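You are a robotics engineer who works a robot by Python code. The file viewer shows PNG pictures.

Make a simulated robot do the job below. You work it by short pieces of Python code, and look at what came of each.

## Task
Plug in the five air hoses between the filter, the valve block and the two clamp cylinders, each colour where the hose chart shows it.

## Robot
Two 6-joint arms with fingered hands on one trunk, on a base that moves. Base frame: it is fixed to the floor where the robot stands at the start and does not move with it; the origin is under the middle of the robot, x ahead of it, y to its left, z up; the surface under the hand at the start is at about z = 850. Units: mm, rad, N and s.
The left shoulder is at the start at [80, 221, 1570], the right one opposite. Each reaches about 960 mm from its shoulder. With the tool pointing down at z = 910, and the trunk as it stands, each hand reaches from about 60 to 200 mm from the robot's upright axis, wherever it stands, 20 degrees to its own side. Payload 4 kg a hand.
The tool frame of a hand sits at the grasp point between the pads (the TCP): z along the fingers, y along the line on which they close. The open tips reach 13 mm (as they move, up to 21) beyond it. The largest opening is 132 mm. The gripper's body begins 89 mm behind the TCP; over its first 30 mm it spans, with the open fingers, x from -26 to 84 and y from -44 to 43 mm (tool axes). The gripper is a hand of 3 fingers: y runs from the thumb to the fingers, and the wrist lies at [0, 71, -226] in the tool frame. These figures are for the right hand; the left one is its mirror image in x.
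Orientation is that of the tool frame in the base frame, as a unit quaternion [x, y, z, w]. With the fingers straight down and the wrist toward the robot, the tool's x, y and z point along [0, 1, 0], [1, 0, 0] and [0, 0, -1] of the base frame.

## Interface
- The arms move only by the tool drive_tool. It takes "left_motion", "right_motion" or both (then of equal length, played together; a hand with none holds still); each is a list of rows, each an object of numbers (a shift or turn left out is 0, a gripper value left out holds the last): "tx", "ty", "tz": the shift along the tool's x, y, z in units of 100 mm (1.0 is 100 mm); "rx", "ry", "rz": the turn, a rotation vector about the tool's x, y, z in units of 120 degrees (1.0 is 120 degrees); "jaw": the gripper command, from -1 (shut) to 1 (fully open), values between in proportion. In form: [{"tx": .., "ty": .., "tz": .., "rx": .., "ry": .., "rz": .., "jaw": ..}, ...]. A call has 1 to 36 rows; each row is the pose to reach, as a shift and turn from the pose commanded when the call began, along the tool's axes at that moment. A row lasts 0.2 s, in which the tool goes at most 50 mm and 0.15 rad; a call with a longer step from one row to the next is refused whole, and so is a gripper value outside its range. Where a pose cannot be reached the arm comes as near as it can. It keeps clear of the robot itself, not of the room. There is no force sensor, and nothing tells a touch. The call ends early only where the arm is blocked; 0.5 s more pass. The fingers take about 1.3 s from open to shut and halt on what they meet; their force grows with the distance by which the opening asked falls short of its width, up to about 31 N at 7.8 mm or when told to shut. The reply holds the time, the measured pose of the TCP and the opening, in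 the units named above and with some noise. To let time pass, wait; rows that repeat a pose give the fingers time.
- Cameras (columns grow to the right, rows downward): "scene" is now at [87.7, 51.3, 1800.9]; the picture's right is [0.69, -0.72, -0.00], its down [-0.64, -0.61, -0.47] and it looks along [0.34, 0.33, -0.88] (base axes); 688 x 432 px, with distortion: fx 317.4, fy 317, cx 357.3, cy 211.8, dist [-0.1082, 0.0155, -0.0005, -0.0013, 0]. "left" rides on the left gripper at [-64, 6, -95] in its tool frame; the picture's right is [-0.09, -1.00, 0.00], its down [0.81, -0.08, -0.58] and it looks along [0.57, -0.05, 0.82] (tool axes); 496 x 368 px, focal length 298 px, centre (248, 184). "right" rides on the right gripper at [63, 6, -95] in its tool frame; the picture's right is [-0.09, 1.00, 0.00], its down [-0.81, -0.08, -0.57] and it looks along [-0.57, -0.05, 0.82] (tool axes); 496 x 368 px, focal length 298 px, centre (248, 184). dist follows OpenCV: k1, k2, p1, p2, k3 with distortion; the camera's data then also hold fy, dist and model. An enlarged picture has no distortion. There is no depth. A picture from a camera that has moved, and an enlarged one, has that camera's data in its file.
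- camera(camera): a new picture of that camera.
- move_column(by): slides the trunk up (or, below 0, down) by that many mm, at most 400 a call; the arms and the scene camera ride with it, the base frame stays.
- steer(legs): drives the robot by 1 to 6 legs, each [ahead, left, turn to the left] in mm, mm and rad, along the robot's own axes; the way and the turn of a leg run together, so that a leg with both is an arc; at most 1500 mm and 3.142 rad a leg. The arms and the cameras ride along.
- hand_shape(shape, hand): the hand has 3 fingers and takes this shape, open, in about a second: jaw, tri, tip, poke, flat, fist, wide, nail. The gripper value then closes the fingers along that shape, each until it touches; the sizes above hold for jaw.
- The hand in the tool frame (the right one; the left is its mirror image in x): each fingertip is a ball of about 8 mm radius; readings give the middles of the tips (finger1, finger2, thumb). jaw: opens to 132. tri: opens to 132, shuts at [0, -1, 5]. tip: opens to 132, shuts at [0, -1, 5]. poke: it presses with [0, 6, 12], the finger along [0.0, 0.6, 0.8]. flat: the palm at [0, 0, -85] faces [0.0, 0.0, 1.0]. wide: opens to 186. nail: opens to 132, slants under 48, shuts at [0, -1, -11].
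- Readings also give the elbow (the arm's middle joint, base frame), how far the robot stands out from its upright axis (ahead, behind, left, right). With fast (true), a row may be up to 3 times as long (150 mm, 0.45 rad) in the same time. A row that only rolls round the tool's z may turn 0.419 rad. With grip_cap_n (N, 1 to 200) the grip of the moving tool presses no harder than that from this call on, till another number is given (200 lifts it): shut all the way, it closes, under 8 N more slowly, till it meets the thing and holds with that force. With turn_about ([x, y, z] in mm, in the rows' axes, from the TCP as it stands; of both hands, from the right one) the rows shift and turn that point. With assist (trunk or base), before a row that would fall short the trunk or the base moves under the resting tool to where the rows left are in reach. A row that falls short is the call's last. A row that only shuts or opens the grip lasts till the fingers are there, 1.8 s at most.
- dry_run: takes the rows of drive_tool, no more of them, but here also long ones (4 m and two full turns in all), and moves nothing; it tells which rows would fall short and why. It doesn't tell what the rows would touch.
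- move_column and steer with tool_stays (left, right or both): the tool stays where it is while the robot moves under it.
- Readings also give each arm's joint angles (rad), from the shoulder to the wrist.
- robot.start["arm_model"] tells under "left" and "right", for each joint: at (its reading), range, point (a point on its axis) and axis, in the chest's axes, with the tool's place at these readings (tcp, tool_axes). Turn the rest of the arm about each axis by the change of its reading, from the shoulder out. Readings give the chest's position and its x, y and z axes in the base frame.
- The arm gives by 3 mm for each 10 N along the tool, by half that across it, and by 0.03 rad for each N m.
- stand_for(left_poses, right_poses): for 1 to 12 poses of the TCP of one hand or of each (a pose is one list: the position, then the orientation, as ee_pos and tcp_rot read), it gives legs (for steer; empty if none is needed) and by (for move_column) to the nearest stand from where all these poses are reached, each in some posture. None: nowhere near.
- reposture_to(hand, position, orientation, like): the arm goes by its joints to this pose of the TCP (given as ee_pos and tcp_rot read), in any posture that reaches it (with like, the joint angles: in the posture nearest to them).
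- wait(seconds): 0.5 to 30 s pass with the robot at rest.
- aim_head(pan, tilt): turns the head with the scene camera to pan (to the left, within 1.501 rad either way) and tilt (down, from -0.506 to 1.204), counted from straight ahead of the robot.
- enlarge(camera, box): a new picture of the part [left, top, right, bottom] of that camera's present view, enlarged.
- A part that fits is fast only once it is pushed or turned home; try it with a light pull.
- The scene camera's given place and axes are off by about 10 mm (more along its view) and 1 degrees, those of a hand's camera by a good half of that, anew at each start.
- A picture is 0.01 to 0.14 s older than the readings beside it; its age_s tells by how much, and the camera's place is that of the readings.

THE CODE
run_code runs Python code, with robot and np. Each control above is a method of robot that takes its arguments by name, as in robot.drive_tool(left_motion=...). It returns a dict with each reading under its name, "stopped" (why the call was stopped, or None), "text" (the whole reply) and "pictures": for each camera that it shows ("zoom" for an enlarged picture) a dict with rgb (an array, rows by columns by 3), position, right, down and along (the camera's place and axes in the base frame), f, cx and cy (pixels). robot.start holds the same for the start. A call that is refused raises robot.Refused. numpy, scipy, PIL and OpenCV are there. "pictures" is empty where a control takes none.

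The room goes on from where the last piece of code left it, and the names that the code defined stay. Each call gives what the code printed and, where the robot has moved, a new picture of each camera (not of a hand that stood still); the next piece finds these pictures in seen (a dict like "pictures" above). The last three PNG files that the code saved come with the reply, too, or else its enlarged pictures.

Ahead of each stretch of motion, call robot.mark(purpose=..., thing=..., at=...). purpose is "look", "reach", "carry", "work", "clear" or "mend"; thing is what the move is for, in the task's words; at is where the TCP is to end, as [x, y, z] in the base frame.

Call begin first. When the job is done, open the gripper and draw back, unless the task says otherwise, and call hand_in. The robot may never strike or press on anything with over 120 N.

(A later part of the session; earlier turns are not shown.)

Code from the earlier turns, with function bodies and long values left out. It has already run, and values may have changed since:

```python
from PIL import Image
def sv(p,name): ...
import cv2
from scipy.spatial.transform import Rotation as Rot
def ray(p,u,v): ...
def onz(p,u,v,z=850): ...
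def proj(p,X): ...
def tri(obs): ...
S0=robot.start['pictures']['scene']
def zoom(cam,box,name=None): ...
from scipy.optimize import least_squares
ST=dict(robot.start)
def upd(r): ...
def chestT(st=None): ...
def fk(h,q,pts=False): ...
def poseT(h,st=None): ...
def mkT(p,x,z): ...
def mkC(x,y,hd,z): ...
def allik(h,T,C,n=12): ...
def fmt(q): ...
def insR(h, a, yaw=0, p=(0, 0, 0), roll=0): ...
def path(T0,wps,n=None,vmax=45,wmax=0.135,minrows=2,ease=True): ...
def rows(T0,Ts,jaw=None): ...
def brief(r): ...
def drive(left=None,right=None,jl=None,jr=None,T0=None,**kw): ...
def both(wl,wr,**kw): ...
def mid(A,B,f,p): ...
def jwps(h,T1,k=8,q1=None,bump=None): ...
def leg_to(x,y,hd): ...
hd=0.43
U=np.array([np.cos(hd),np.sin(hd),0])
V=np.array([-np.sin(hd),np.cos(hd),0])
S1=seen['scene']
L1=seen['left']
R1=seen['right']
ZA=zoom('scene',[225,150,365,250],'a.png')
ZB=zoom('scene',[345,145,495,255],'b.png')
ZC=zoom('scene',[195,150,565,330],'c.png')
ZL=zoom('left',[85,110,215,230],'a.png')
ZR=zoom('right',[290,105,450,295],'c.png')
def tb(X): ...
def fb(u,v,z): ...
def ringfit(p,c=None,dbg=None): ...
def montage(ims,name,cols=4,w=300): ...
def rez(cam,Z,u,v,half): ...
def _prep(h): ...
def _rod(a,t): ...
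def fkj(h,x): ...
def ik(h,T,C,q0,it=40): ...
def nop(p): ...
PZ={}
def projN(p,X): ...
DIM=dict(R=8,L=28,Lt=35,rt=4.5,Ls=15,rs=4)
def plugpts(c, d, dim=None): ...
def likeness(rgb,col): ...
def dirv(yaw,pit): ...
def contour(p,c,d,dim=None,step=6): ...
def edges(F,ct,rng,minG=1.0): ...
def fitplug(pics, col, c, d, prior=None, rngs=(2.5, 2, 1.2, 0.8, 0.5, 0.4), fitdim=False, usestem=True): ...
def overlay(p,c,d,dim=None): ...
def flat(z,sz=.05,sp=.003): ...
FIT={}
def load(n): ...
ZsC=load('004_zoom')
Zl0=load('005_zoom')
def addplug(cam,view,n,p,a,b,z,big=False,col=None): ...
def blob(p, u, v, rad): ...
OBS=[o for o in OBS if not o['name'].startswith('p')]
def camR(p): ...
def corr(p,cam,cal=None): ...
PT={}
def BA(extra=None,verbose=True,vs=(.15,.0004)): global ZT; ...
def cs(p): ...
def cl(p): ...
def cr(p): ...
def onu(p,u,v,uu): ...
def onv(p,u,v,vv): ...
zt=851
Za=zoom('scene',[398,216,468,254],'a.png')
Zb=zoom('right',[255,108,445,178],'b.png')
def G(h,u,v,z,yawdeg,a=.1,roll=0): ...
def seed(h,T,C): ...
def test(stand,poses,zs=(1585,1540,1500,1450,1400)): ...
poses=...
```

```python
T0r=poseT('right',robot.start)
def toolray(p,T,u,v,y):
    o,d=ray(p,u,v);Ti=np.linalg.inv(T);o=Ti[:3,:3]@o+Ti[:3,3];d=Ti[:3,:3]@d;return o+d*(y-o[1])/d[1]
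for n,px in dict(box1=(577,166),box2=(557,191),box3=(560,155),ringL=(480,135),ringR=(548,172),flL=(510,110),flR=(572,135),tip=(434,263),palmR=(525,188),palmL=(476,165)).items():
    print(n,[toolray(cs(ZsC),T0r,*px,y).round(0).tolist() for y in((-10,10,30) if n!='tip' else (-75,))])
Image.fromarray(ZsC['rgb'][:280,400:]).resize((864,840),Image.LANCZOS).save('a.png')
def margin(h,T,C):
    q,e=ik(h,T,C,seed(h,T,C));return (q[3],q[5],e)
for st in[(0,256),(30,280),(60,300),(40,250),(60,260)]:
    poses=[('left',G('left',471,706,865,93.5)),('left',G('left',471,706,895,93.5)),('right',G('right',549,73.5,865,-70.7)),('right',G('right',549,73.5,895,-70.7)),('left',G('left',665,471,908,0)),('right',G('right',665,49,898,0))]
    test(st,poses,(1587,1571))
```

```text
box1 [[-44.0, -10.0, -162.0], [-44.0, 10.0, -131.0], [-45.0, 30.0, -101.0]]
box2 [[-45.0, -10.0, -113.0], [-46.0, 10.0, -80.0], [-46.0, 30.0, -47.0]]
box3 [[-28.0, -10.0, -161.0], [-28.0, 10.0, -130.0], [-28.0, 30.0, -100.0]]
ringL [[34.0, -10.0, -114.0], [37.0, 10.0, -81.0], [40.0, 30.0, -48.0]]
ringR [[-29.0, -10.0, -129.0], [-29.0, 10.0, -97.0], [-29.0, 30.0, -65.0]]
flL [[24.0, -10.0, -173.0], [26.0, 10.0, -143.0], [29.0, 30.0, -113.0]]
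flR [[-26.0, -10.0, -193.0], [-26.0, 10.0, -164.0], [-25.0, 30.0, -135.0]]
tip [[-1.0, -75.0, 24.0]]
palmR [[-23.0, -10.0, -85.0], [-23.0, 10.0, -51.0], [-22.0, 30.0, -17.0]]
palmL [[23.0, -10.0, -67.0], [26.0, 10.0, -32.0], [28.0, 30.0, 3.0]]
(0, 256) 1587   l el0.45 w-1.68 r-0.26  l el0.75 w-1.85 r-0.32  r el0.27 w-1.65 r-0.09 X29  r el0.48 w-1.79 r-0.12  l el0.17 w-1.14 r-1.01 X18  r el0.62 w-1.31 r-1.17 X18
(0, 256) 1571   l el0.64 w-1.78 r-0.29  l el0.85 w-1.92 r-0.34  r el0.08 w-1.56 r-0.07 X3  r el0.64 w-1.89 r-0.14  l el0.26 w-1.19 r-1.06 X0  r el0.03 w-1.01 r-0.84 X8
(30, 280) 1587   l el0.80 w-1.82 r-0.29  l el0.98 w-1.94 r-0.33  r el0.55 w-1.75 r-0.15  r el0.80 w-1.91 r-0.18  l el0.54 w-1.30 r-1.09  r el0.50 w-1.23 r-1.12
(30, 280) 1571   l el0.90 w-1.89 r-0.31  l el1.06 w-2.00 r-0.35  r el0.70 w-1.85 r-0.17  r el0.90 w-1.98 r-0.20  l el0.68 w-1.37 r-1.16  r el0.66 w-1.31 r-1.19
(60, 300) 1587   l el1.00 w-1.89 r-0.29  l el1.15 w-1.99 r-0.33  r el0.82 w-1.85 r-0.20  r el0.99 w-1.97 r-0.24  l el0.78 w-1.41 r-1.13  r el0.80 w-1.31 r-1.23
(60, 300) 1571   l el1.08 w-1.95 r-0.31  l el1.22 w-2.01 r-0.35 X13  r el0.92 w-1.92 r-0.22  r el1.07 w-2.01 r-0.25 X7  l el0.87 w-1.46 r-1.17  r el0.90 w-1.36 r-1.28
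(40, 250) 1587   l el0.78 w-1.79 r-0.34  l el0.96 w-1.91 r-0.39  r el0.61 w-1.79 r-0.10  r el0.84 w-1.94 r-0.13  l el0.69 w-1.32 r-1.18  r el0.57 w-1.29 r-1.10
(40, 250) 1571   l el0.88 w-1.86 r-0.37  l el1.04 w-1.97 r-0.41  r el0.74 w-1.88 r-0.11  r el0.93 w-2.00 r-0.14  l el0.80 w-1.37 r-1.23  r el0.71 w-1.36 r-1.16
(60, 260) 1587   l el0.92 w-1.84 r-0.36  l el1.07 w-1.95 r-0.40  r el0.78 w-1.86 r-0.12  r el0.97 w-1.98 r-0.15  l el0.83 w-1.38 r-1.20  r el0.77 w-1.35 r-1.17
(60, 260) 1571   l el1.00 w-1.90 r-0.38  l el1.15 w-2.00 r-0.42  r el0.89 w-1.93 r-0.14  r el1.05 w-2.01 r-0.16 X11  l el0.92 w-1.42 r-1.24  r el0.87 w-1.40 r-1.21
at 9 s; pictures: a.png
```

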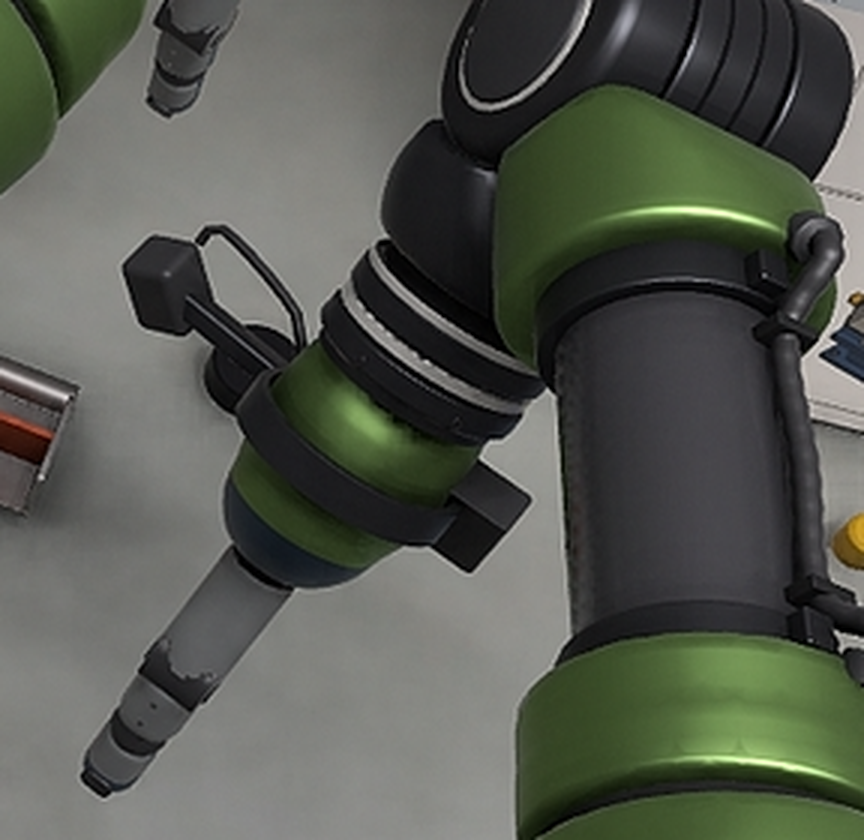

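```python
def goto(u,v,dh=0,**kw):
    g=fb(u,v,0);r=upd(robot.steer(legs=[leg_to(g[0],g[1],hd+dh)],**kw));x,y,h_=ST['robot x, y, heading'];print('base',tb([x,y,0])[:2],round(h_-hd,3),r['stopped']);return r
def column(z):
    r=upd(robot.move_column(by=float(z-ST['chest position'][2])));print('chest',ST['chest position'],r['stopped']);return r
def jawv(g): return float(np.clip(2*g/132-1,-1,1))
def graspT(h,c,d,a,s=21.5,up=0,tipz=6.,roll=0):
    # thumb-tip line s behind the body's front and `up` over the plug's axis
    T=insR(h,a,np.arctan2(d[1],d[0]),(0,0,0),roll);dh_=np.array([d[0],d[1],0]);dh_/=np.linalg.norm(dh_)
    T[:3,3]=np.array(c)-s*dh_+[0,0,up]-T[:3,2]*tipz;return T
def dv(deg): return dirv(hd+np.radians(deg),0)
TL=graspT('left',PT['pyE1'],dv(93.5),.08,up=32);TR=graspT('right',PT['pyE2'],dv(-70),.17,up=32)
robot.mark(purpose='reach',thing='yellow hose',at=TL[:3,3].tolist())
goto(50,260);column(1586)
C=chestT()
ql,e1=ik('left',TL,C,seed('left',TL,C));qr,e2=ik('right',TR,C,seed('right',TR,C));print(ql,e1,qr,e2)
wl=jwps('left',TL,q1=ql);wr=jwps('right',TR,q1=qr)
for a,b in zip(wl,wr):print(tb(a[:3,3]),tb(a[:3,3]+a[:3,:3]@[0,70,-226]),tb(b[:3,3]),tb(b[:3,3]+b[:3,:3]@[0,70,-226]))
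pl,pr=both(wl,wr);print(len(pl))
d=robot.dry_run(left_motion=rows(poseT('left'),pl),right_motion=rows(poseT('right'),pr));print(d['text'])
```

```text
base [ 50.14 265.25] -0.003 None
chest [-61.3, 262.5, 1584.4] None
[ 0.47  0.27  0.    1.08 -0.34 -1.97 -0.41] 3.5294192789256e-05 [-0.2   0.34  0.    0.96 -0.25 -1.98 -0.11] 0.0002699245681776656
[ 513.37  608.37 1073.28] [ 478.23  548.63 1299.5 ] [ 527.09  -52.29 1070.97] [ 484.81    0.62 1297.66]
[ 522.58  618.2  1042.38] [ 498.    567.75 1272.22] [ 549.43  -26.35 1038.92] [ 512.89   14.29 1269.12]
[ 527.42  630.73 1012.95] [ 514.25  587.9  1245.26] [ 565.65   -2.39 1008.63] [ 537.46   30.52 1241.22]
[527.31 645.29 985.09] [ 526.92  608.72 1218.84] [575.49  19.07 980.15] [ 558.28   48.87 1214.23]
[521.75 661.03 959.06] [ 535.97  629.83 1193.16] [578.68  37.67 953.89] [ 575.17   68.91 1188.38]
[510.46 676.94 935.33] [ 541.42  650.88 1168.43] [575.11  53.19 930.6 ] [ 587.98   90.18 1163.92]
[493.41 691.97 914.51] [ 543.35  671.5  1144.87] [564.9   65.53 911.33] [ 596.67  112.23 1141.08]
[470.89 705.12 897.38] [ 541.85  691.36 1122.66] [548.52  74.71 897.32] [ 601.22  134.58 1120.06]
14
every row is in reach
left fingertips at the last pose, as now bent (base frame): [[205.0, 862.0, 892.0], [194.0, 883.0, 894.0], [68.0, 802.0, 894.0]]
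right fingertips at the last pose, as now bent (base frame): [[512.0, 356.0, 890.0], [528.0, 340.0, 894.0], [414.0, 243.0, 893.0]]
at 12 s; pictures: scene, right, left
```

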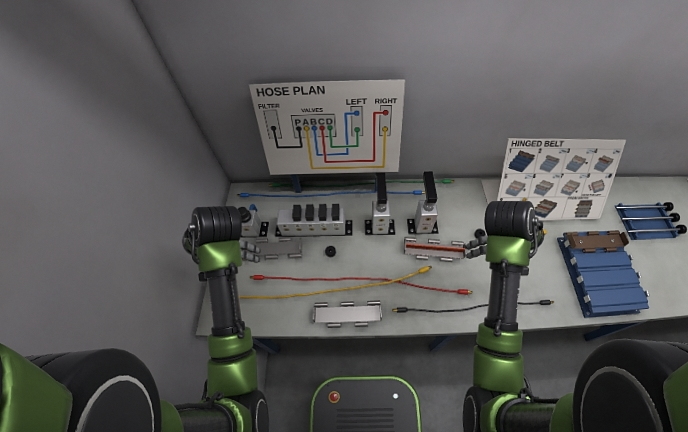

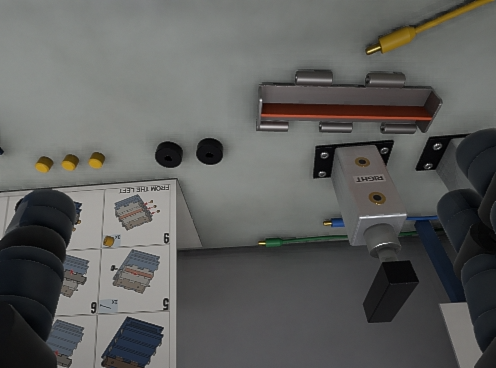

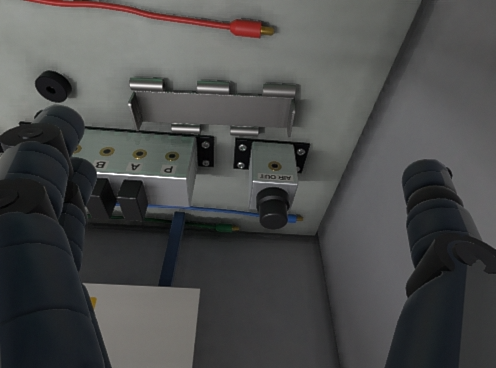

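```python
CUR={}
def cur(cam):
    CUR[cam]=robot.camera(camera=cam)['pictures'][cam];return CUR[cam]
def zoomat(cam,X,half_mm,minpx=None):
    p=corr(CUR[cam],cam);dep=(np.asarray(X)-p['position'])@p['along']
    if dep<20: return None
    c=proj(p,X);H,W=CUR[cam]['rgb'].shape[:2]
    if not(0<=c[0]<W and 0<=c[1]<H): return None
    hp=max(half_mm*p['f']/dep,minpx or 12);hw=hp*W/H
    l=np.clip(c[0]-hw,0,max(0,W-2*hw));t=np.clip(c[1]-hp,0,max(0,H-2*hp))
    return zoom(cam,[l,t,min(W,l+2*hw),min(H,t+2*hp)])
RING=9.2
def ringedge(p,X,n=None,rngs=(3,1.5,.6,.4),Rr=None,fitR=False):
    # fit the brass ring's outer rim (a circle in the face plane) by shifting it within that plane
    F=likeness(p['rgb'],'s');sc=p['f']/((X-p['position'])@p['along']);Rr=Rr or RING
    t=np.linspace(0,2*np.pi,72,endpoint=False);cir=np.outer(np.cos(t),V)+np.outer(np.sin(t),[0,0,1]);x=np.array([0,0,Rr])
    def m(x): return projN(p,X+V*x[0]+[0,0,x[1]]+(x[2] if fitR else Rr)*cir)
    for rg in rngs:
        uv=m(x);tg=np.roll(uv,-1,0)-np.roll(uv,1,0);nn=np.stack([tg[:,1],-tg[:,0]],1);nn/=np.linalg.norm(nn,axis=1)[:,None]
        nn*=np.sign(((uv-uv.mean(0))*nn).sum(1))[:,None]
        ct=np.zeros((72,8));ct[:,4:6]=uv;ct[:,6:8]=nn;e,ok=edges((F,F),ct,max(2,int(rg*sc)),minG=1.5)
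        if ok.sum()<15: return None
        x=least_squares(lambda x:np.r_[((m(x)-e)*nn).sum(1)[ok]/sc,1e-4*(x[2]-Rr)],x,loss='cauchy',f_scale=rg*.25).x
    res=np.abs(((m(x)-e)*nn).sum(1))/sc
    return dict(X=X+V*x[0]+[0,0,x[1]],R=x[2],inl=float(np.mean(ok&(res<max(.15,1/sc)))),uv=m(x))
def observe(view,cam,names,add=True,dbg=None,plugdirs=None):
    cur(cam);out={}
    for n in names:
        X=PT[n];p=zoomat(cam,X,32 if n[0]=='p' else 16)
        if p is None: continue
        q=corr(p,cam);sc=q['f']/((X-q['position'])@q['along']);o=dict(cam=cam,view=view+cam,name=n,p=nop(p));im=None
        if n[0]=='s':
            u,v=projN(q,X)
            try: uv=blob(p,u,v,6.5*sc)
            except Exception: continue
            sh=np.hypot(uv[0]-u,uv[1]-v)/sc
            im=p['rgb'].astype(np.uint8).copy();cv2.circle(im,(int(uv[0]),int(uv[1])),3,(255,0,255),-1)
            good=sh<1.5;o.update(uv=uv,sg=.3);print(n,round(sh,1),good,end='; ')
        elif n[0]=='p':
            f=fitplug([q],n[1],X,PD[n],flat(X[2],.05 if cam=='scene' else 10),rngs=(2,1.5,1,.6,.4))
            good=f['inl']>(.55 if cam=='scene' else .7);o.update(uv=tuple(projN(q,f['c'])),sg=.25)
            if cam!='scene' and f['inl']>.85:o['dist']=np.linalg.norm(f['c']-q['position'])
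            im=overlay(q,f['c'],f['d']);out[n]=f;print(n,tb(f['c']),round(np.degrees(np.arctan2(f['d']@V,f['d']@U)),1),round(f['inl'],2),good,end='; ')
        else:
            f=ringedge(q,X,fitR=True)
            if f is None: continue
            good=f['inl']>.6;o.update(uv=tuple(projN(q,f['X'])),sg=.15);out[n]=f
            im=p['rgb'].astype(np.uint8).copy();cv2.polylines(im,[np.round(f['uv']).astype(np.int32)],True,(255,0,255),1)
            print(n,tb(f['X']-X)[1:],'R',round(f['R'],2),round(f['inl'],2),good,end='; ')
        if good and add: OBS.append(o)
        if dbg is not None: dbg.append(im)
    print();return out
PD={'p'+n:f['d'] for (vw,cam,n),f in FIT.items() if cam=='scene' and vw=='1'}
PD['pyE1']=dv(93.5);PD['prE1']=dv(89);PD['pyE2']=dv(-70.2);PD['prE2']=dv(-95.5)
dbg=[]
observe('2','scene','P A B C D Lu Ll Ru Rl pyE2 prE1 prE2 pkE1 pbE1 pgE2'.split(),dbg=dbg)
observe('2','left','F P A B prE1 sFr_f sFl_f sVl_f sVl_b'.split(),dbg=dbg)
observe('2','right','Rl Ru pyE2 pgE2 sRr_f sRl_f sLr_f'.split(),dbg=dbg)
montage(dbg,'a.png',8,160)
W=BA()
```

```text
P [ 0.24 -0.3 ] R 9.29 0.93 True; A [ 0.18 -0.15] R 9.31 0.96 True; B [ 0.12 -0.17] R 9.25 0.93 True; C [ 0.03 -0.09] R 9.28 0.97 True; D [-0.02  0.08] R 9.29 0.86 True; Lu [-0.02 -0.22] R 9.23 0.96 True; Ll [-0.12 -0.24] R 9.24 0.94 True; Ru [ 0.15 -0.66] R 9.1 1.0 True; Rl [-0.04 -0.79] R 9.15 0.97 True; pyE2 [555.87  52.27 859.4 ] -68.5 0.32 False; prE1 [536.18 614.29 859.38] 88.5 0.5 False; prE2 [471.56 -63.74 859.42] -95.2 0.55 True; pkE1 [423.33 162.06 859.4 ] 90.2 0.49 False; pbE1 [865.74 717.55 859.38] 88.4 0.44 False; pgE2 [907.61 -82.87 859.43] -89.2 0.45 False; 
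F [-1.37 -0.46] R 9.15 0.99 True; P [-1.67 -0.36] R 9.17 0.97 True; A [-1.78 -0.38] R 9.15 0.93 True; B [-1.87 -0.37] R 9.14 0.92 True; prE1 [537.1  612.35 856.01] 88.7 0.99 True; sFr_f 1.5 True; sFl_f 1.6 False; sVl_f 1.8 False; sVl_b 1.6 False; 
Rl [0.26 2.25] R 9.11 0.96 True; Ru [0.23 2.05] R 9.06 0.93 True; pyE2 [557.43  55.38 858.66] -70.0 0.95 True; pgE2 [915.63 -83.3  856.55] -90.0 0.98 True; sRr_f 2.1 False; sRl_f 2.3 False; sLr_f 2.5 False; 
cost 47.2 n 121 zt 849.89 2.96 zs 858.6
scene [-4.39 -4.21  7.14] [ -0.99 -10.36  19.24] sd [2.8  2.96 2.06] [2.69 2.44 1.33]
left [-0.25  2.65 -6.84] [-11.02  -2.32   6.13] sd [1.77 1.84 2.64] [3.12 3.57 2.25]
right [-2.2  -8.24 13.73] [ 9.6  -4.59 -9.22] sd [0.86 2.05 2.13] [2.3  2.39 1.89]
A [687.17 470.92 901.08] [0.9 1.3 3.1]
B [686.99 429.   901.08] [0.9 1.2 3.1]
C [686.84 387.08 901.08] [0.9 1.2 3.1]
D [686.69 345.15 901.08] [0.9 1.1 3.1]
F [687.34 648.5  906.94] [1.5 1.8 3.3]
Ll [686.26 199.41 891.15] [0.8 0.9 3. ]
Lu [686.26 199.41 951.32] [0.8 0.9 2.9]
P [687.35 512.85 901.09] [0.9 1.3 3.1]
Rl [686.16  49.5  891.15] [0.7 0.6 3. ]
Ru [686.16  49.5  951.32] [0.7 0.6 2.9]
pbE1 [866.44 716.77 857.89] [1.4 1.9 3. ]
pbE2 [858.64  35.8  857.81] [1.  0.7 3. ]
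pgE1 [909.85 599.   857.88] [1.5 1.7 3. ]
pgE2 [907.77 -82.43 857.99] [1.1 0.6 3. ]
pkE1 [424.32 162.17 857.89] [0.8 1.  3. ]
pkE2 [ 426.79 -320.56  857.81] [0.4 0.8 3. ]
prE1 [537.65 613.68 857.9 ] [0.8 1.5 3. ]
prE2 [472.3  -63.13 857.87] [0.4 0.4 3. ]
pyE1 [471.08 726.91 857.88] [1.  1.8 3. ]
pyE2 [556.34  53.77 857.88] [0.5 0.7 3. ]
worst [('1scene', 'F', [-1.2, -0.7]), ('0left', 'pbE2', [0.4, 1.3]), ('1scene', 'pyE2', [-1.2, 0.2]), ('2right', 'pgE2', [0.6, -0.7]), ('1scene', 'sLr_f', [-0.3, 0.5])] dist [ -3.07  -3.33  -2.01  -3.34 -10.07  -4.43  -2.8   -9.01]
at 12 s; pictures: a.png
```

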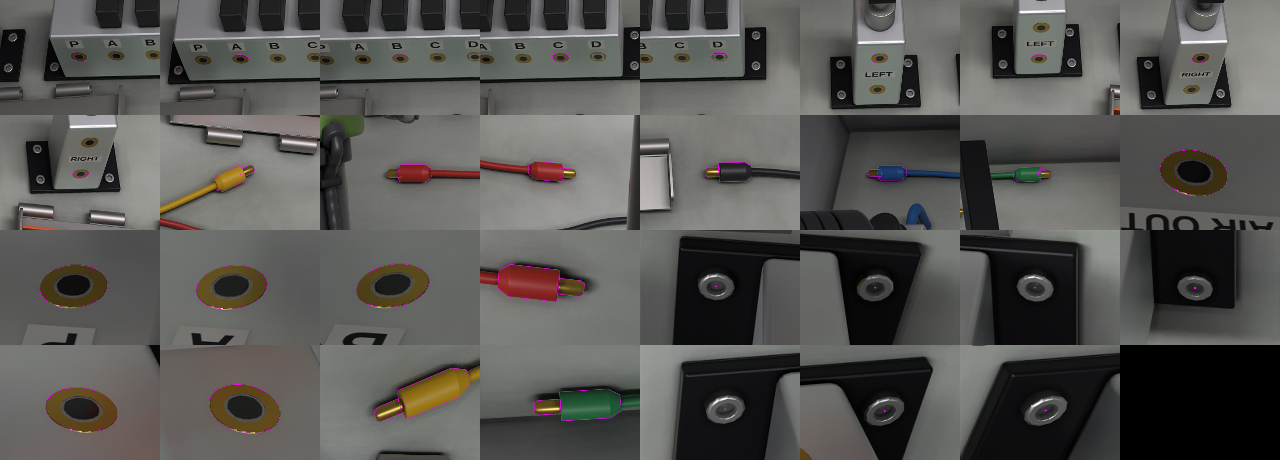

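```python
W=BA(verbose=False,vs=(.4,.002))
TL=graspT('left',PT['pyE1'],dv(93.5),.08,up=30);TR=graspT('right',PT['pyE2'],dv(-70),.17,up=30)
C=chestT()
ql,e1=ik('left',TL,C,seed('left',TL,C));qr,e2=ik('right',TR,C,seed('right',TR,C))
pl,pr=both(jwps('left',TL,q1=ql),jwps('right',TR,q1=qr));n=len(pl)
jw=[jawv(g) for g in np.interp(range(n),[0,n-4,n],[120,32,32])]
robot.mark(purpose='reach',thing='yellow hose',at=TL[:3,3].tolist())
r=drive(pl,pr,jw,jw)
print(ST['left_fingertips'],ST['right_fingertips'],ST['chest position'])
```

```text
cost 25.9 n 121 zt 851.06 3.33 zs 859.7
scene [-3.57 -4.63  4.55] [ -1.22 -11.12  18.6 ] sd [3.02 3.22 2.58] [3.15 2.82 2.12]
left [-0.89  2.62 -9.59] [-11.84   0.08   4.09] sd [1.97 2.05 2.98] [3.54 3.88 2.7 ]
right [-2.32 -7.16 12.64] [  9.85  -4.6  -10.06] sd [1.01 2.28 2.41] [2.87 2.87 2.41]
worst [('1scene', 'F', [-1.1, -0.8]), ('1scene', 'pyE2', [-1.1, 0.1]), ('0left', 'pbE2', [0.1, 1.1]), ('1scene', 'sVl_f', [0.7, 0.1]), ('1scene', 'sFr_f', [0.5, 0.3])] dist [-2.91 -3.07 -1.23 -2.42 -9.38 -3.59 -2.84 -9.02]
t 16.2 stopped None
  left [133.9, 836.6, 895.0] gap 31.5 q [0.471, 0.25, 0.0, 1.112, -0.344, -1.97, -0.414]
  right [467.4, 294.7, 894.3] gap 30.8 q [-0.195, 0.325, 0.0, 0.99, -0.255, -1.984, -0.122]
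  err left [ 0.23 -0.16 -0.03] [-0.003, 0.001, 0.001]
  err right [ 0.2  -1.65 -0.69] [0.002, -0.0, -0.005]
[[-11.5, 23.5, 4.8], [12.5, 22.3, 5.1], [0.0, -23.2, 4.8]] [[12.3, 24.3, 4.8], [-12.2, 24.3, 4.8], [0.1, -25.3, 3.9]] [-61.1, 263.2, 1584.3]
at 16 s; pictures: scene, right, left
```

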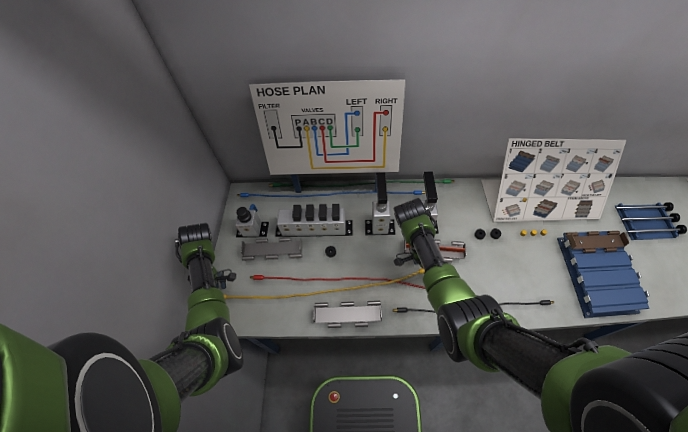

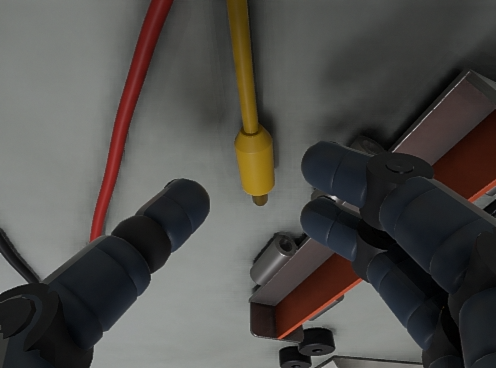

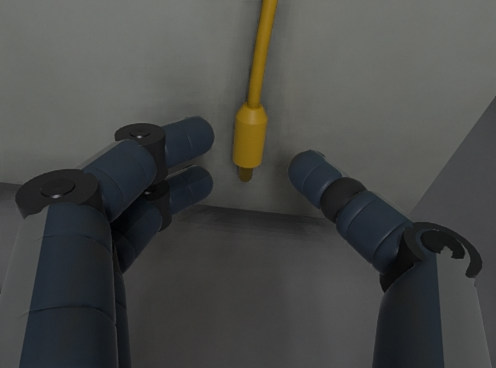

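```python
def mount(p,T):
    M=np.eye(4);M[:3,:3]=camR(p);M[:3,3]=p['position'];return np.linalg.inv(T)@M
for h in('left','right'):
    for p,T in((robot.start['pictures'][h],poseT(h,robot.start)),(seen[h],poseT(h))):
        M=mount(p,T);print(h,M[:3,3],Rot.from_matrix(M[:3,:3]).as_rotvec()*1000)
def toolpic(p,h,M=None):
    # picture with its (corrected) camera in the tool frame
    M=MNT[h] if M is None else M;q=dict(p);q['position']=M[:3,3].copy();q['right'],q['down'],q['along']=M[:3,:3].T;return corr(q,h)
MNT={h:mount(seen[h],poseT(h)) for h in('left','right')}
ims=[]
for h in('left','right'):
    cur(h);p=zoom(h,[140,95,350,250] if h=='left' else [150,110,370,273]);q=toolpic(p,h);im=p['rgb'].astype(np.uint8).copy()
    for t in ST[h+'_fingertips']:
        t=np.array(t);d=t-q['position'];d/=np.linalg.norm(d);a=np.cross(d,[0,1,0]);a/=np.linalg.norm(a);b=np.cross(d,a);th=np.linspace(0,6.283,60)
        cv2.polylines(im,[np.round(projN(q,t+8*(np.outer(np.cos(th),a)+np.outer(np.sin(th),b)))).astype(np.int32)],True,(0,255,0),1)
    n='pyE1' if h=='left' else 'pyE2';qq=corr(p,h);f=fitplug([qq],'y',PT[n],PD[n],flat(PT[n][2],10))
    print(h,tb(f['c']),tb(PT[n]),np.degrees(np.arctan2(f['d']@V,f['d']@U)),f['inl'])
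    qq['rgb']=im;ims.append(overlay(qq,f['c'],f['d']))
Image.fromarray(np.hstack(ims)).save('a.png')
def onx(q,u,v,x):
    o,d=ray(q,u,v);return o+d*(x-o[0])/d[0]
q=toolpic(CUR['left'],'left');print('left rear finger joints',onx(q,140,136,-21),onx(q,57,190,-22),'thumb',onx(q,447,245,-10))
q=toolpic(CUR['right'],'right');print('right',onx(q,400,168,21),onx(q,15,320,10))
```

```text
left [-61.93   6.98 -93.24] [ -462.26   508.83 -1605.96]
left [-64.56   7.5  -94.51] [ -464.97   508.02 -1603.54]
right [ 63.83   6.33 -95.1 ] [-463.01 -505.08 1607.63]
right [ 64.93   5.89 -96.02] [-462.27 -506.76 1606.42]
left [470.82 725.51 857.76] [468.98 726.8  859.05] 93.27707967560372 0.8934426229508197
right [556.34  49.43 858.83] [555.91  53.45 859.07] -68.53777330295138 0.811965811965812
left rear finger joints [-21.    39.6  -16.37] [-22.    49.6  -47.91] thumb [-10.   -52.63 -46.13]
right [ 21.    37.98 -16.34] [ 10.   -50.07 -47.03]
at 16 s; pictures: a.png
```

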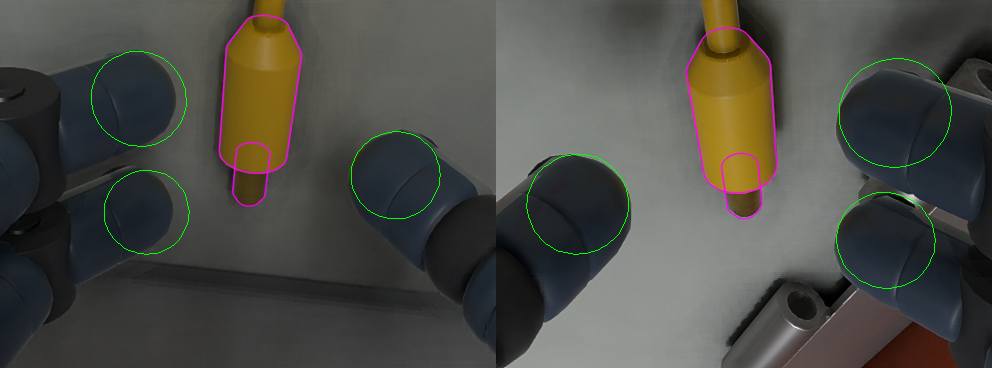

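```python
MS={h:[mount(robot.start['pictures'][h],poseT(h,robot.start)),mount(CUR[h],poseT(h))] for h in('left','right')}
def avgT(Ts):
    T=np.eye(4);T[:3,3]=np.mean([t[:3,3] for t in Ts],0);T[:3,:3]=Rot.from_matrix([t[:3,:3] for t in Ts]).mean().as_matrix();return T
for h in MS: MNT[h]=avgT(MS[h]);MNT[h][:3,3]=(MNT[h][:3,3]+2*np.array([-64 if h=='left' else 63,6,-95]))/3;print(MNT[h][:3,3])
def tips(g): return np.array([[12,8+g/2,5],[-12,8+g/2,5],[0,-9-g/2,4.]])
def ballfit(q,t,arc=75,rngs=(2.5,1.5,.6)):
    F=-cv2.GaussianBlur(q['rgb'].astype(np.float32)[...,:2].mean(2),(0,0),1)
    d=t-q['position'];D=np.linalg.norm(d);d/=D;a=np.array([0,-np.sign(t[1])*.6,.8]);a=a-d*(a@d);a/=np.linalg.norm(a);b=np.cross(d,a)
    th=np.radians(np.linspace(-arc-20,arc+20,60));cir=np.outer(np.cos(th),a)+np.outer(np.sin(th),b);x=np.array([0,0,8.]);sc=q['f']/D
    m=lambda x:projN(q,t+a*x[0]+b*x[1]+x[2]*cir)
    for rg in rngs:
        uv=m(x);nn=uv-projN(q,t+a*x[0]+b*x[1]);nn/=np.linalg.norm(nn,axis=1)[:,None];ct=np.zeros((60,8));ct[:,4:6]=uv;ct[:,6:8]=nn
        e,ok=edges((F,F),ct,int(rg*sc)+1,minG=1)
        x=least_squares(lambda x:np.r_[((m(x)-e)*nn).sum(1)[ok]/sc,.3*(x[2]-8)],x,loss='cauchy',f_scale=.2*rg).x
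    return t+a*x[0]+b*x[1],x[2],m(x)
TIPOBS=[];ims=[];ZP={}
for h in('left','right'):
    p=zoom(h,[140,95,350,250] if h=='left' else [150,110,370,273]);ZP[h]=p;q=toolpic(p,h);im=p['rgb'].astype(np.uint8).copy()
    for t in tips(32):
        c,R_,uv=ballfit(q,t);print(h,t,c-t,round(R_,2));cv2.polylines(im,[np.round(uv).astype(np.int32)],False,(0,255,0),1)
        u_=projN(q,c);TIPOBS.append((h,t,np.array([(u_[0]-q['cx'])/q['f'],(u_[1]-q['cy'])/q['f']])))
    n='pyE1' if h=='left' else 'pyE2';qq=corr(p,h);f=fitplug([qq],'y',PT[n],PD[n],flat(PT[n][2],10,.1),rngs=(2.5,2,1.5,1,.8,.5,.4))
    print(h,tb(f['c']),tb(PT[n]),np.degrees(np.arctan2(f['d']@V,f['d']@U)),np.degrees(f['d'][2]),f['inl'])
    qq['rgb']=im;ims.append(overlay(qq,f['c'],f['d']))
Image.fromarray(np.hstack(ims)).save('a.png')
```

```text
[-63.75   6.41 -94.62]
[ 63.46   6.04 -95.19]
left [12. 24.  5.] [ 0.67 -0.06 -0.47] 7.83
left [-12.  24.   5.] [ 1.2  -0.12 -0.59] 7.84
left [  0. -25.   4.] [ 1.22 -0.44 -0.89] 9.41
left [470.81 725.58 857.69] [468.98 726.8  859.05] 93.25742573107011 0.46623109758547204 0.9098360655737705
right [12. 24.  5.] [-2.11 -0.43 -1.13] 7.68
right [-12.  24.   5.] [-1.31  0.28 -1.21] 8.29
right [  0. -25.   4.] [-1.62 -0.94 -1.51] 9.51
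right [556.13  50.1  859.18] [555.91  53.45 859.07] -68.51604604023598 -2.281662308250523 0.9035087719298246
at 16 s; pictures: a.png
```

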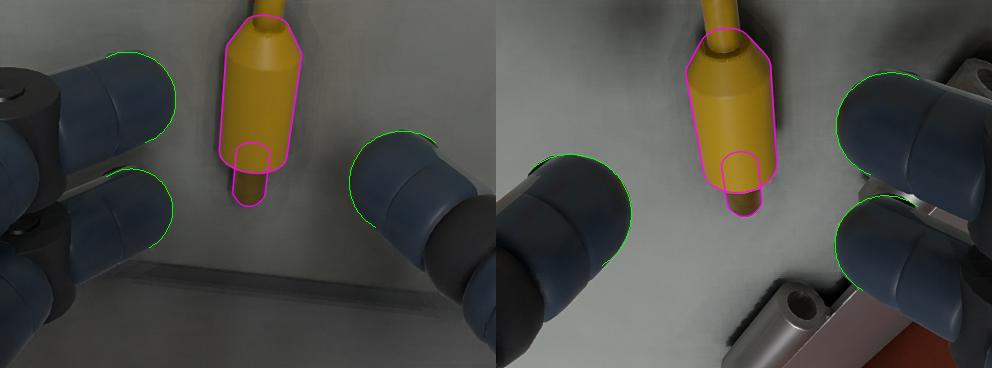

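```python
def extra(P,K,zt):
    r=[]
    for h,t,xy in TIPOBS:
        M=MNT[h];c=M[:3,:3].T@(t-M[:3,3])-K[h][:3];c=Rot.from_rotvec(K[h][3:]).inv().apply(c)
        r+=list((c[:2]/c[2]-xy)*c[2]/.35)
    return r
VS=(.6,.002)
W=BA(extra,verbose=False,vs=VS)
ims=[]
for h,n in(('left','pyE1'),('right','pyE2')):
    p=zoomat(h,PT[n]-PD[n]*9,24);qq=corr(p,h);f=fitplug([qq],'y',PT[n],PD[n],flat(PT[n][2],10,.05),rngs=(3,2.5,2,1.5,1,.8,.5,.4))
    print(h,tb(f['c']),tb(PT[n]),np.degrees(np.arctan2(f['d']@V,f['d']@U)),np.degrees(f['d'][2]),f['inl'])
    ims.append(overlay(qq,f['c'],f['d']));FIT[('3',h,n)]=f;PZ[('3',h,n)]=p
Image.fromarray(np.hstack(ims)).resize((1400,520),Image.LANCZOS).save('a.png')
```

```text
cost 30.3 n 133 zt 848.76 1.0 zs 857.4
scene [-4.17 -2.19  5.99] [  0.33 -10.75  18.48] sd [2.83 2.79 1.52] [2.87 2.71 1.98]
left [-1.21  1.28 -8.76] [-12.22   1.43   3.26] sd [0.48 0.43 0.88] [2.75 3.12 2.35]
right [-1.89 -9.41 14.31] [ 8.02 -5.37 -9.68] sd [0.34 0.33 0.59] [2.35 2.27 2.02]
worst [('1scene', 'F', [-1.1, -0.7]), ('1scene', 'pyE2', [-1.1, 0.0]), ('0left', 'pbE2', [0.0, 0.9]), ('1scene', 'sVl_f', [0.9, 0.1]), ('1scene', 'sFr_f', [0.6, 0.4])] dist [-3.   -3.2  -0.36 -1.6  -9.11 -2.86 -3.24 -8.1 ]
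left [471.04 724.6  857.16] [468.73 727.09 856.76] 93.33932941025982 0.07983351288548778 0.9491525423728814
right [556.31  50.89 857.2 ] [556.32  53.53 856.76] -68.50489796396995 -2.440223704016419 0.9565217391304348
at 16 s; pictures: a.png
```

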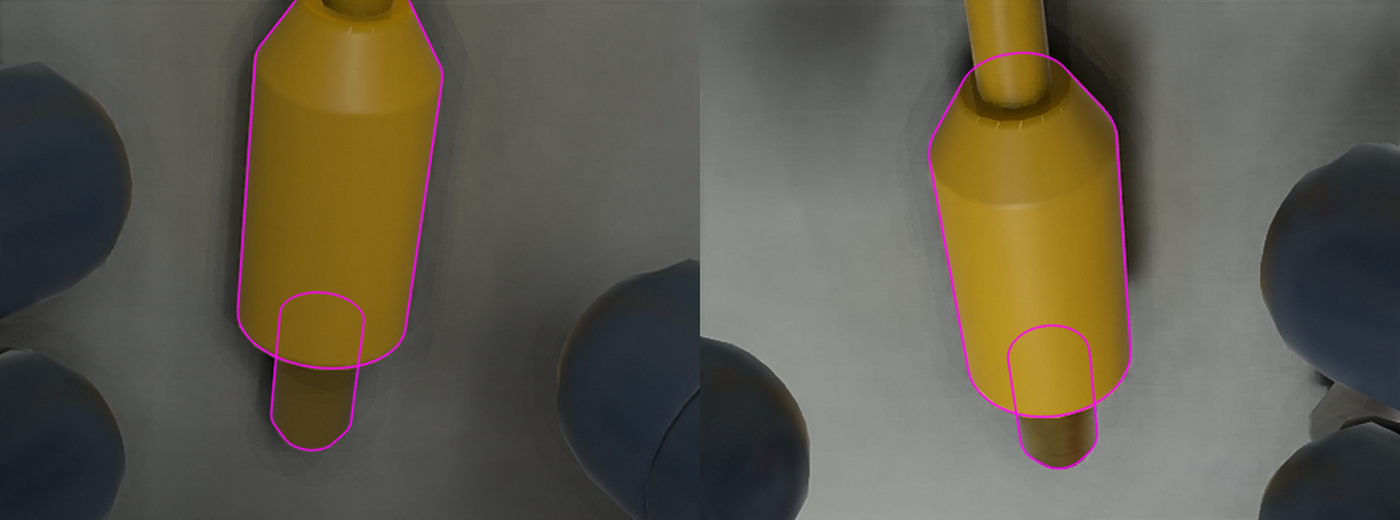

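```python
DIM.update(R=7.95,L=26.1,Lt=32.1,rt=4.47,Ls=14.2,rs=3.9)
def wpic(p,h,T=None):
    # corrected camera placed by the tool pose T (so that noise in T cancels in relative moves)
    T=poseT(h) if T is None else T;M=T@MNT[h];q=dict(p);q['position']=M[:3,3].copy();q['right'],q['down'],q['along']=M[:3,:3].T;return corr(q,h)
def seeplug(h,col,c,d,sz=10,sp=.05,rngs=(3,2.5,2,1.5,1,.8,.5,.4),half=28):
    cur(h);p=zoomat(h,np.array(c)-np.array(d)*9,half);q=wpic(p,h)
    f=fitplug([q],col,np.array(c,float),d,flat(c[2],sz,sp),rngs=rngs);f['im']=overlay(q,f['c'],f['d']);f['p']=p
    print(h,col,'at',tb(f['c']),'yaw',round(np.degrees(np.arctan2(f['d']@V,f['d']@U)),1),'pitch',round(np.degrees(f['d'][2]),1),'inl',round(f['inl'],2));return f
def gT(h,f,a,s=21.,clear=.3): return graspT(h,f['c'],f['d'],a,s=s,up=12*np.sin(a)+clear,tipz=5)
fl=seeplug('left','y',FIT[('3','left','pyE1')]['c'],PD['pyE1']);fr=seeplug('right','y',FIT[('3','right','pyE2')]['c'],PD['pyE2'])
TL=gT('left',fl,.08);TR=gT('right',fr,.17)
print(tb(TL[:3,3]),tb(TR[:3,3]))
pl=path(poseT('left'),[TL],n=4);pr=path(poseT('right'),[TR],n=4)
robot.mark(purpose='reach',thing='yellow hose',at=TL[:3,3].tolist())
jw=[jawv(32),jawv(30),jawv(27),jawv(26),jawv(26),-1]
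r=drive(pl+[TL,TL],pr+[TR,TR],jw,jw)
print(ST['left_fingertips'],ST['right_fingertips'])
```

```text
left y at [469.77 724.75 857.91] yaw 93.4 pitch 0.2 inl 0.98
right y at [556.92  50.   857.11] yaw -68.5 pitch -2.3 inl 0.99
[471.05 703.39 864.15] [548.92  70.33 864.37]
t 18.6 stopped None
  left [135.3, 835.7, 865.0] gap 9.2 q [0.468, 0.291, 0.0, 0.956, -0.328, -1.868, -0.372]
  right [470.7, 298.0, 866.1] gap 11.5 q [-0.195, 0.375, 0.0, 0.827, -0.253, -1.862, -0.103]
  err left [ 0.36 -0.02  0.85] [-0.0, -0.003, -0.001]
  err right [1.07 5.25 1.73] [-0.007, 0.0, 0.005]
[[-11.9, 10.1, 4.4], [11.3, 11.8, 5.7], [-0.7, -12.7, 2.7]] [[11.9, 10.5, 4.7], [-12.3, 14.1, 5.0], [-0.2, -16.0, 4.2]]
at 19 s; pictures: scene, right, left, 116_zoom.png, 118_zoom.png
```

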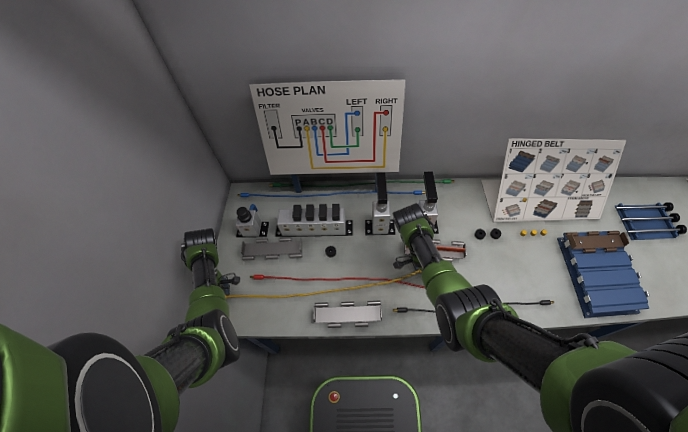

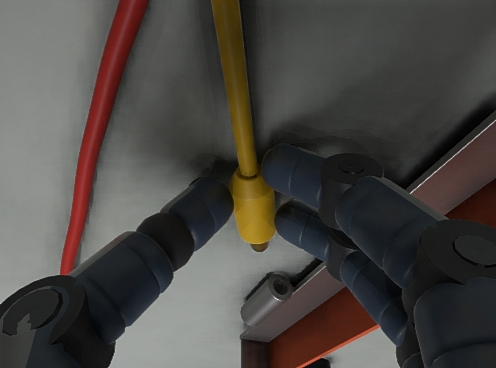

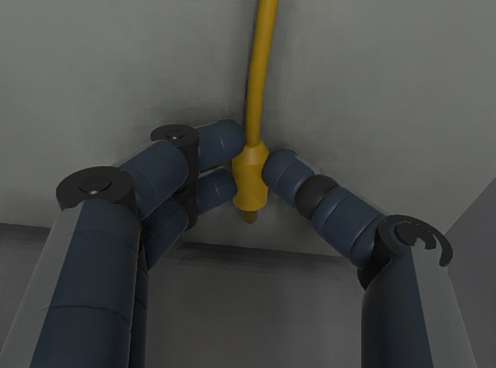

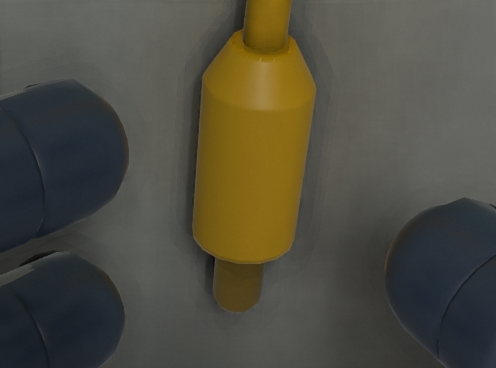

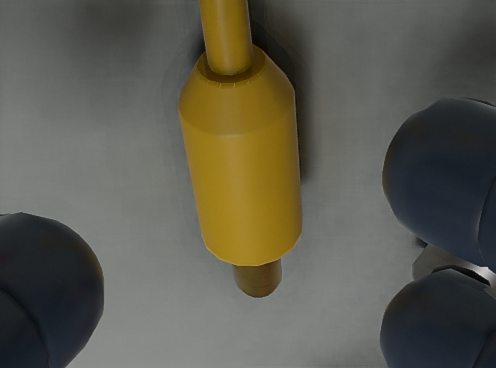

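```python
HELD={}
def nominal(h,a,s=21.):
    T=graspT(h,np.zeros(3),np.array([1.,0,0]),a,s=s,up=12*np.sin(a),tipz=5);Ti=np.linalg.inv(T);return Ti[:3,3],Ti[:3,:3]@[1,0,0]
def inhand(h,col,c=None,d=None,rngs=(3,2.5,2,1.5,1,.8,.5,.4),p=None):
    cur(h);T=poseT(h)
    if c is None:c,d=HELD[h]
    cw=T[:3,:3]@c+T[:3,3];dw=T[:3,:3]@d
    if p is None:p=zoomat(h,cw-dw*6,27)
    q=wpic(p,h)
    f=fitplug([q],col,cw,dw,lambda c_,d_:list((c_-cw)/5)+list((d_-dw)/.15),rngs=rngs)
    c=T[:3,:3].T@(f['c']-T[:3,3]);d=T[:3,:3].T@f['d'];HELD[h]=(c,d);sg=1 if h=='left' else -1
    at=lambda x:c+d*(x-c[0])/d[0]
    print(h,'front',c,'pitch a',round(np.arctan2(d[2],sg*d[0]),3),'yaw',round(np.arcsin(d[1]),3),'axis at front finger/thumb/rear',at(sg*12)[1:],at(0)[1:],at(-sg*12)[1:],'inl',round(f['inl'],2))
    return overlay(q,f['c'],f['d'])
print(nominal('left',.08),nominal('right',.17))
a=inhand('left','y',*nominal('left',.08));b=inhand('right','y',*nominal('right',.17))
Image.fromarray(np.hstack([a,b])).resize((1400,520),Image.LANCZOS).save('a.png')
for h in('left','right'):
    M=np.eye(4);M[:3,:3]=camR(CUR[h]);M[:3,3]=CUR[h]['position'];T=M@np.linalg.inv(MNT[h]);print(h,'tcp by camera',tb(T[:3,3]),'reading',tb(ST[h+'_ee_pos']),'fk',tb((chestT()@fk(h,ST[h+'_joint angles']))[:3,3]))
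```

```text
(array([20.86, -0.  ,  7.63]), array([1.  , 0.  , 0.08])) (array([-20.35,   0.  ,  10.55]), array([-0.99,  0.  ,  0.17]))
left front [26.31 -2.06 14.18] pitch a 0.083 yaw -0.05 axis at front finger/thumb/rear [-1.33 12.99] [-0.72 11.99] [-0.11 10.99] inl 0.63
right front [-21.79  -0.45  13.61] pitch a 0.175 yaw 0.017 axis at front finger/thumb/rear [-0.61 11.88] [-0.82  9.75] [-1.03  7.62] inl 0.76
left tcp by camera [472.13 702.03 865.32] reading [471.36 703.22 865.  ] fk [466.66 702.84 865.29]
right tcp by camera [551.68  74.26 867.25] reading [552.08  74.65 866.1 ] fk [547.51  73.95 866.88]
at 19 s; pictures: a.png
```

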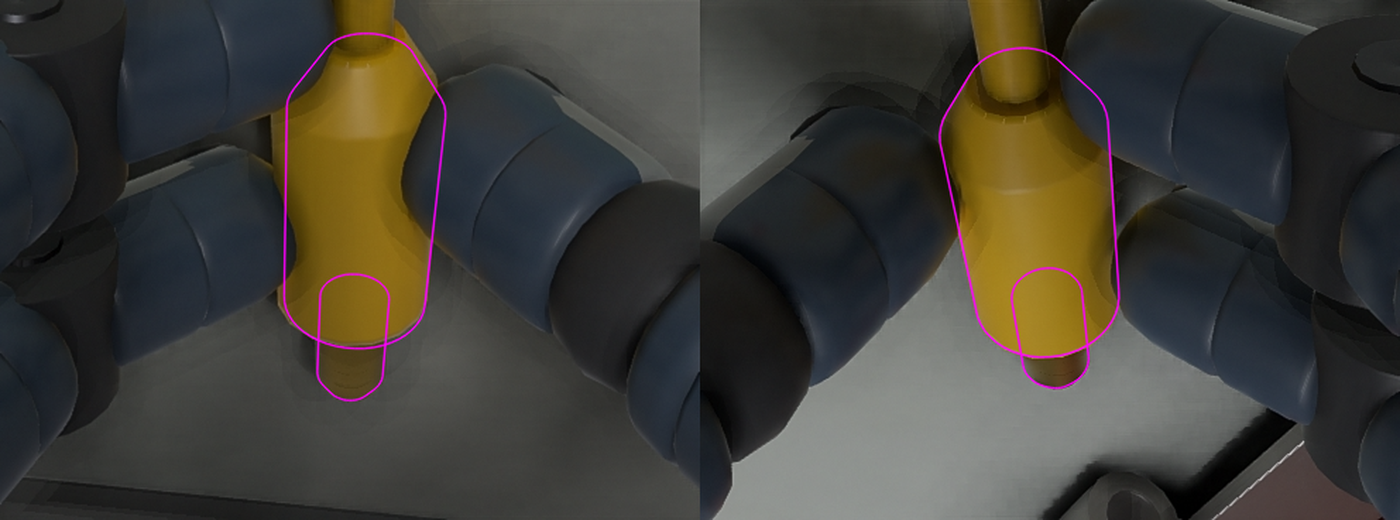

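```python
_contour=contour
def contour(p,c,d,dim=None,step=6):
    ct=_contour(p,c,d,dim,step)
    if 'mask' in p:
        H,W=p['mask'].shape;u=np.clip(ct[:,4].astype(int),0,W-1);v=np.clip(ct[:,5].astype(int),0,H-1);ct=ct[p['mask'][v,u]==0]
    return ct
def fingermask(q,h,T,margin=1.6):
    m=np.zeros(q['rgb'].shape[:2],np.uint8)
    for t,R_ in zip(ST[h+'_fingertips'],(8,8,9.4)):
        for f in np.linspace(0,30,8):
            X=T[:3,:3]@(np.array(t)+f*np.array([0,np.sign(t[1])*.58,-.81]))+T[:3,3];dep=(X-q['position'])@q['along']
            cv2.circle(m,tuple(int(x) for x in projN(q,X)),int((R_+margin+f*.04)*q['f']/dep),1,-1)
    return m
def inhand(h,col,c=None,d=None,rngs=(2,1.5,1,.8,.5,.4),sd=5):
    cur(h);T=poseT(h)
    if c is None:c,d=HELD[h]
    cw=T[:3,:3]@c+T[:3,3];dw=T[:3,:3]@d
    p=zoomat(h,cw-dw*9,29);q=wpic(p,h);q['mask']=fingermask(q,h,T)
    f=fitplug([q],col,cw,dw,lambda c_,d_:list((c_-cw)/sd)+list((d_-dw)/.15),rngs=rngs)
    c=T[:3,:3].T@(f['c']-T[:3,3]);d=T[:3,:3].T@f['d'];HELD[h]=(c,d);sg=1 if h=='left' else -1
    at=lambda x:c+d*(x-c[0])/d[0]
    print(h,'front',c,'pitch a',round(np.arctan2(d[2],sg*d[0]),3),'yaw',round(np.arcsin(d[1]),3),'axis at front finger/thumb/rear',at(sg*12)[1:],at(0)[1:],at(-sg*12)[1:],'inl',round(f['inl'],2),f['n'])
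    return overlay(q,f['c'],f['d'])
a=inhand('left','y',*nominal('left',.08));b=inhand('right','y',*nominal('right',.17))
Image.fromarray(np.hstack([a,b])).resize((1400,520),Image.LANCZOS).save('a.png')
cur('scene');z1=zoomat('scene',poseT('left')[:3,3],70);z2=zoomat('scene',poseT('right')[:3,3],70)
Image.fromarray(np.hstack([z1['rgb'],z2['rgb']])).save('b.png')
```

```text
left front [21.23 -1.28  8.93] pitch a 0.073 yaw -0.081 axis at front finger/thumb/rear [-0.53  8.26] [0.45 7.38] [1.42 6.51] inl 0.79 47
right front [-21.69  -0.42  13.5 ] pitch a 0.182 yaw 0.02 axis at front finger/thumb/rear [-0.62 11.72] [-0.86  9.51] [-1.1  7.3] inl 0.93 45
at 19 s; pictures: a.png, b.png
```

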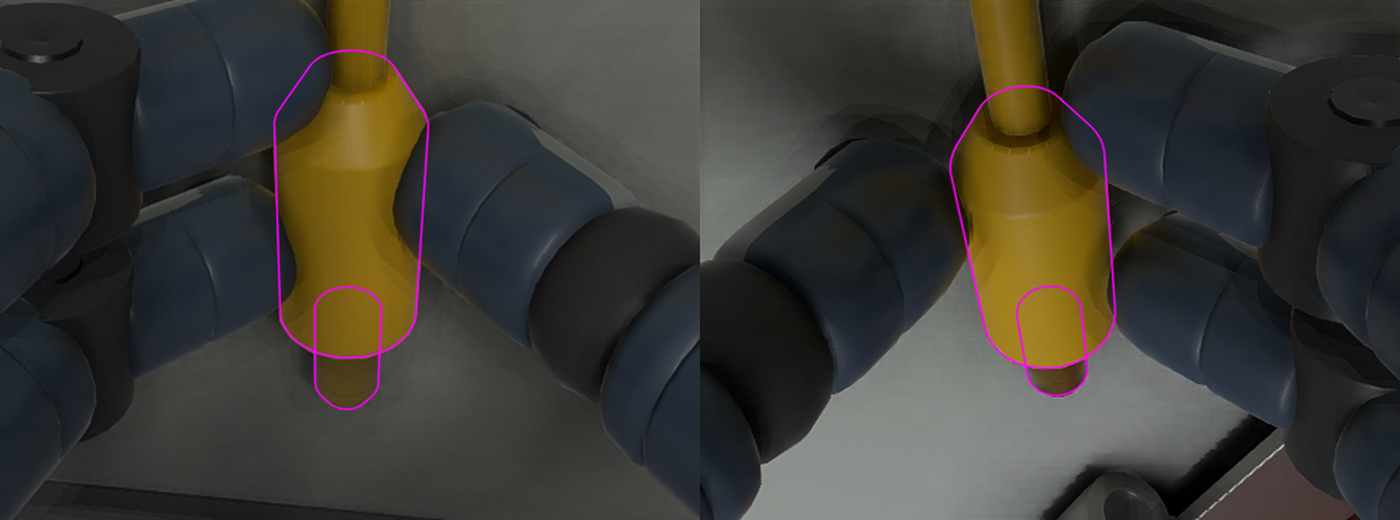

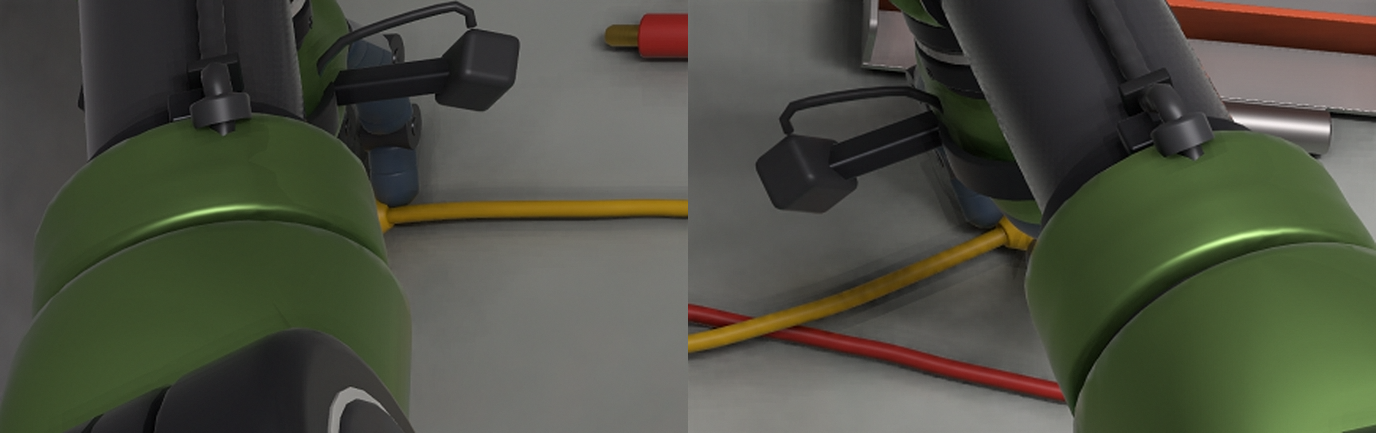

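```python
T=poseT('right');cw=T[:3,:3]@HELD['right'][0]+T[:3,3];dw=T[:3,:3]@HELD['right'][1]
robot.mark(purpose='mend',thing='yellow hose',at=T[:3,3].tolist())
r=drive(right=[T],jr=jawv(26))
print(ST['right_fingertips'])
fr=seeplug('right','y',cw,dw)
T=poseT('right');print(tb(T[:3,3]),T[:3,:3].T@(fr['c']-T[:3,3]),nominal('right',.17))
Image.fromarray(fr['im']).save('a.png')
```

```text
t 19.9 stopped None
  left [135.2, 835.4, 865.0] gap 9.6 q [0.468, 0.293, 0.0, 0.955, -0.33, -1.868, -0.372]
  right [469.7, 296.1, 866.0] gap 27.5 q [-0.195, 0.375, 0.0, 0.822, -0.255, -1.862, -0.105]
  err right [-1.  -1.9 -0.1] [0.005, -0.004, 0.001]
[[12.2, 22.0, 4.4], [-12.3, 20.9, 5.3], [0.2, -22.3, 3.9]]
right y at [558.61  51.26 858.04] yaw -69.1 pitch -1.9 inl 0.98
[550.38  73.34 866.  ] [-21.83  -0.32  11.91] (array([-20.35,   0.  ,  10.55]), array([-0.99,  0.  ,  0.17]))
at 20 s; pictures: scene, right, a.png
```

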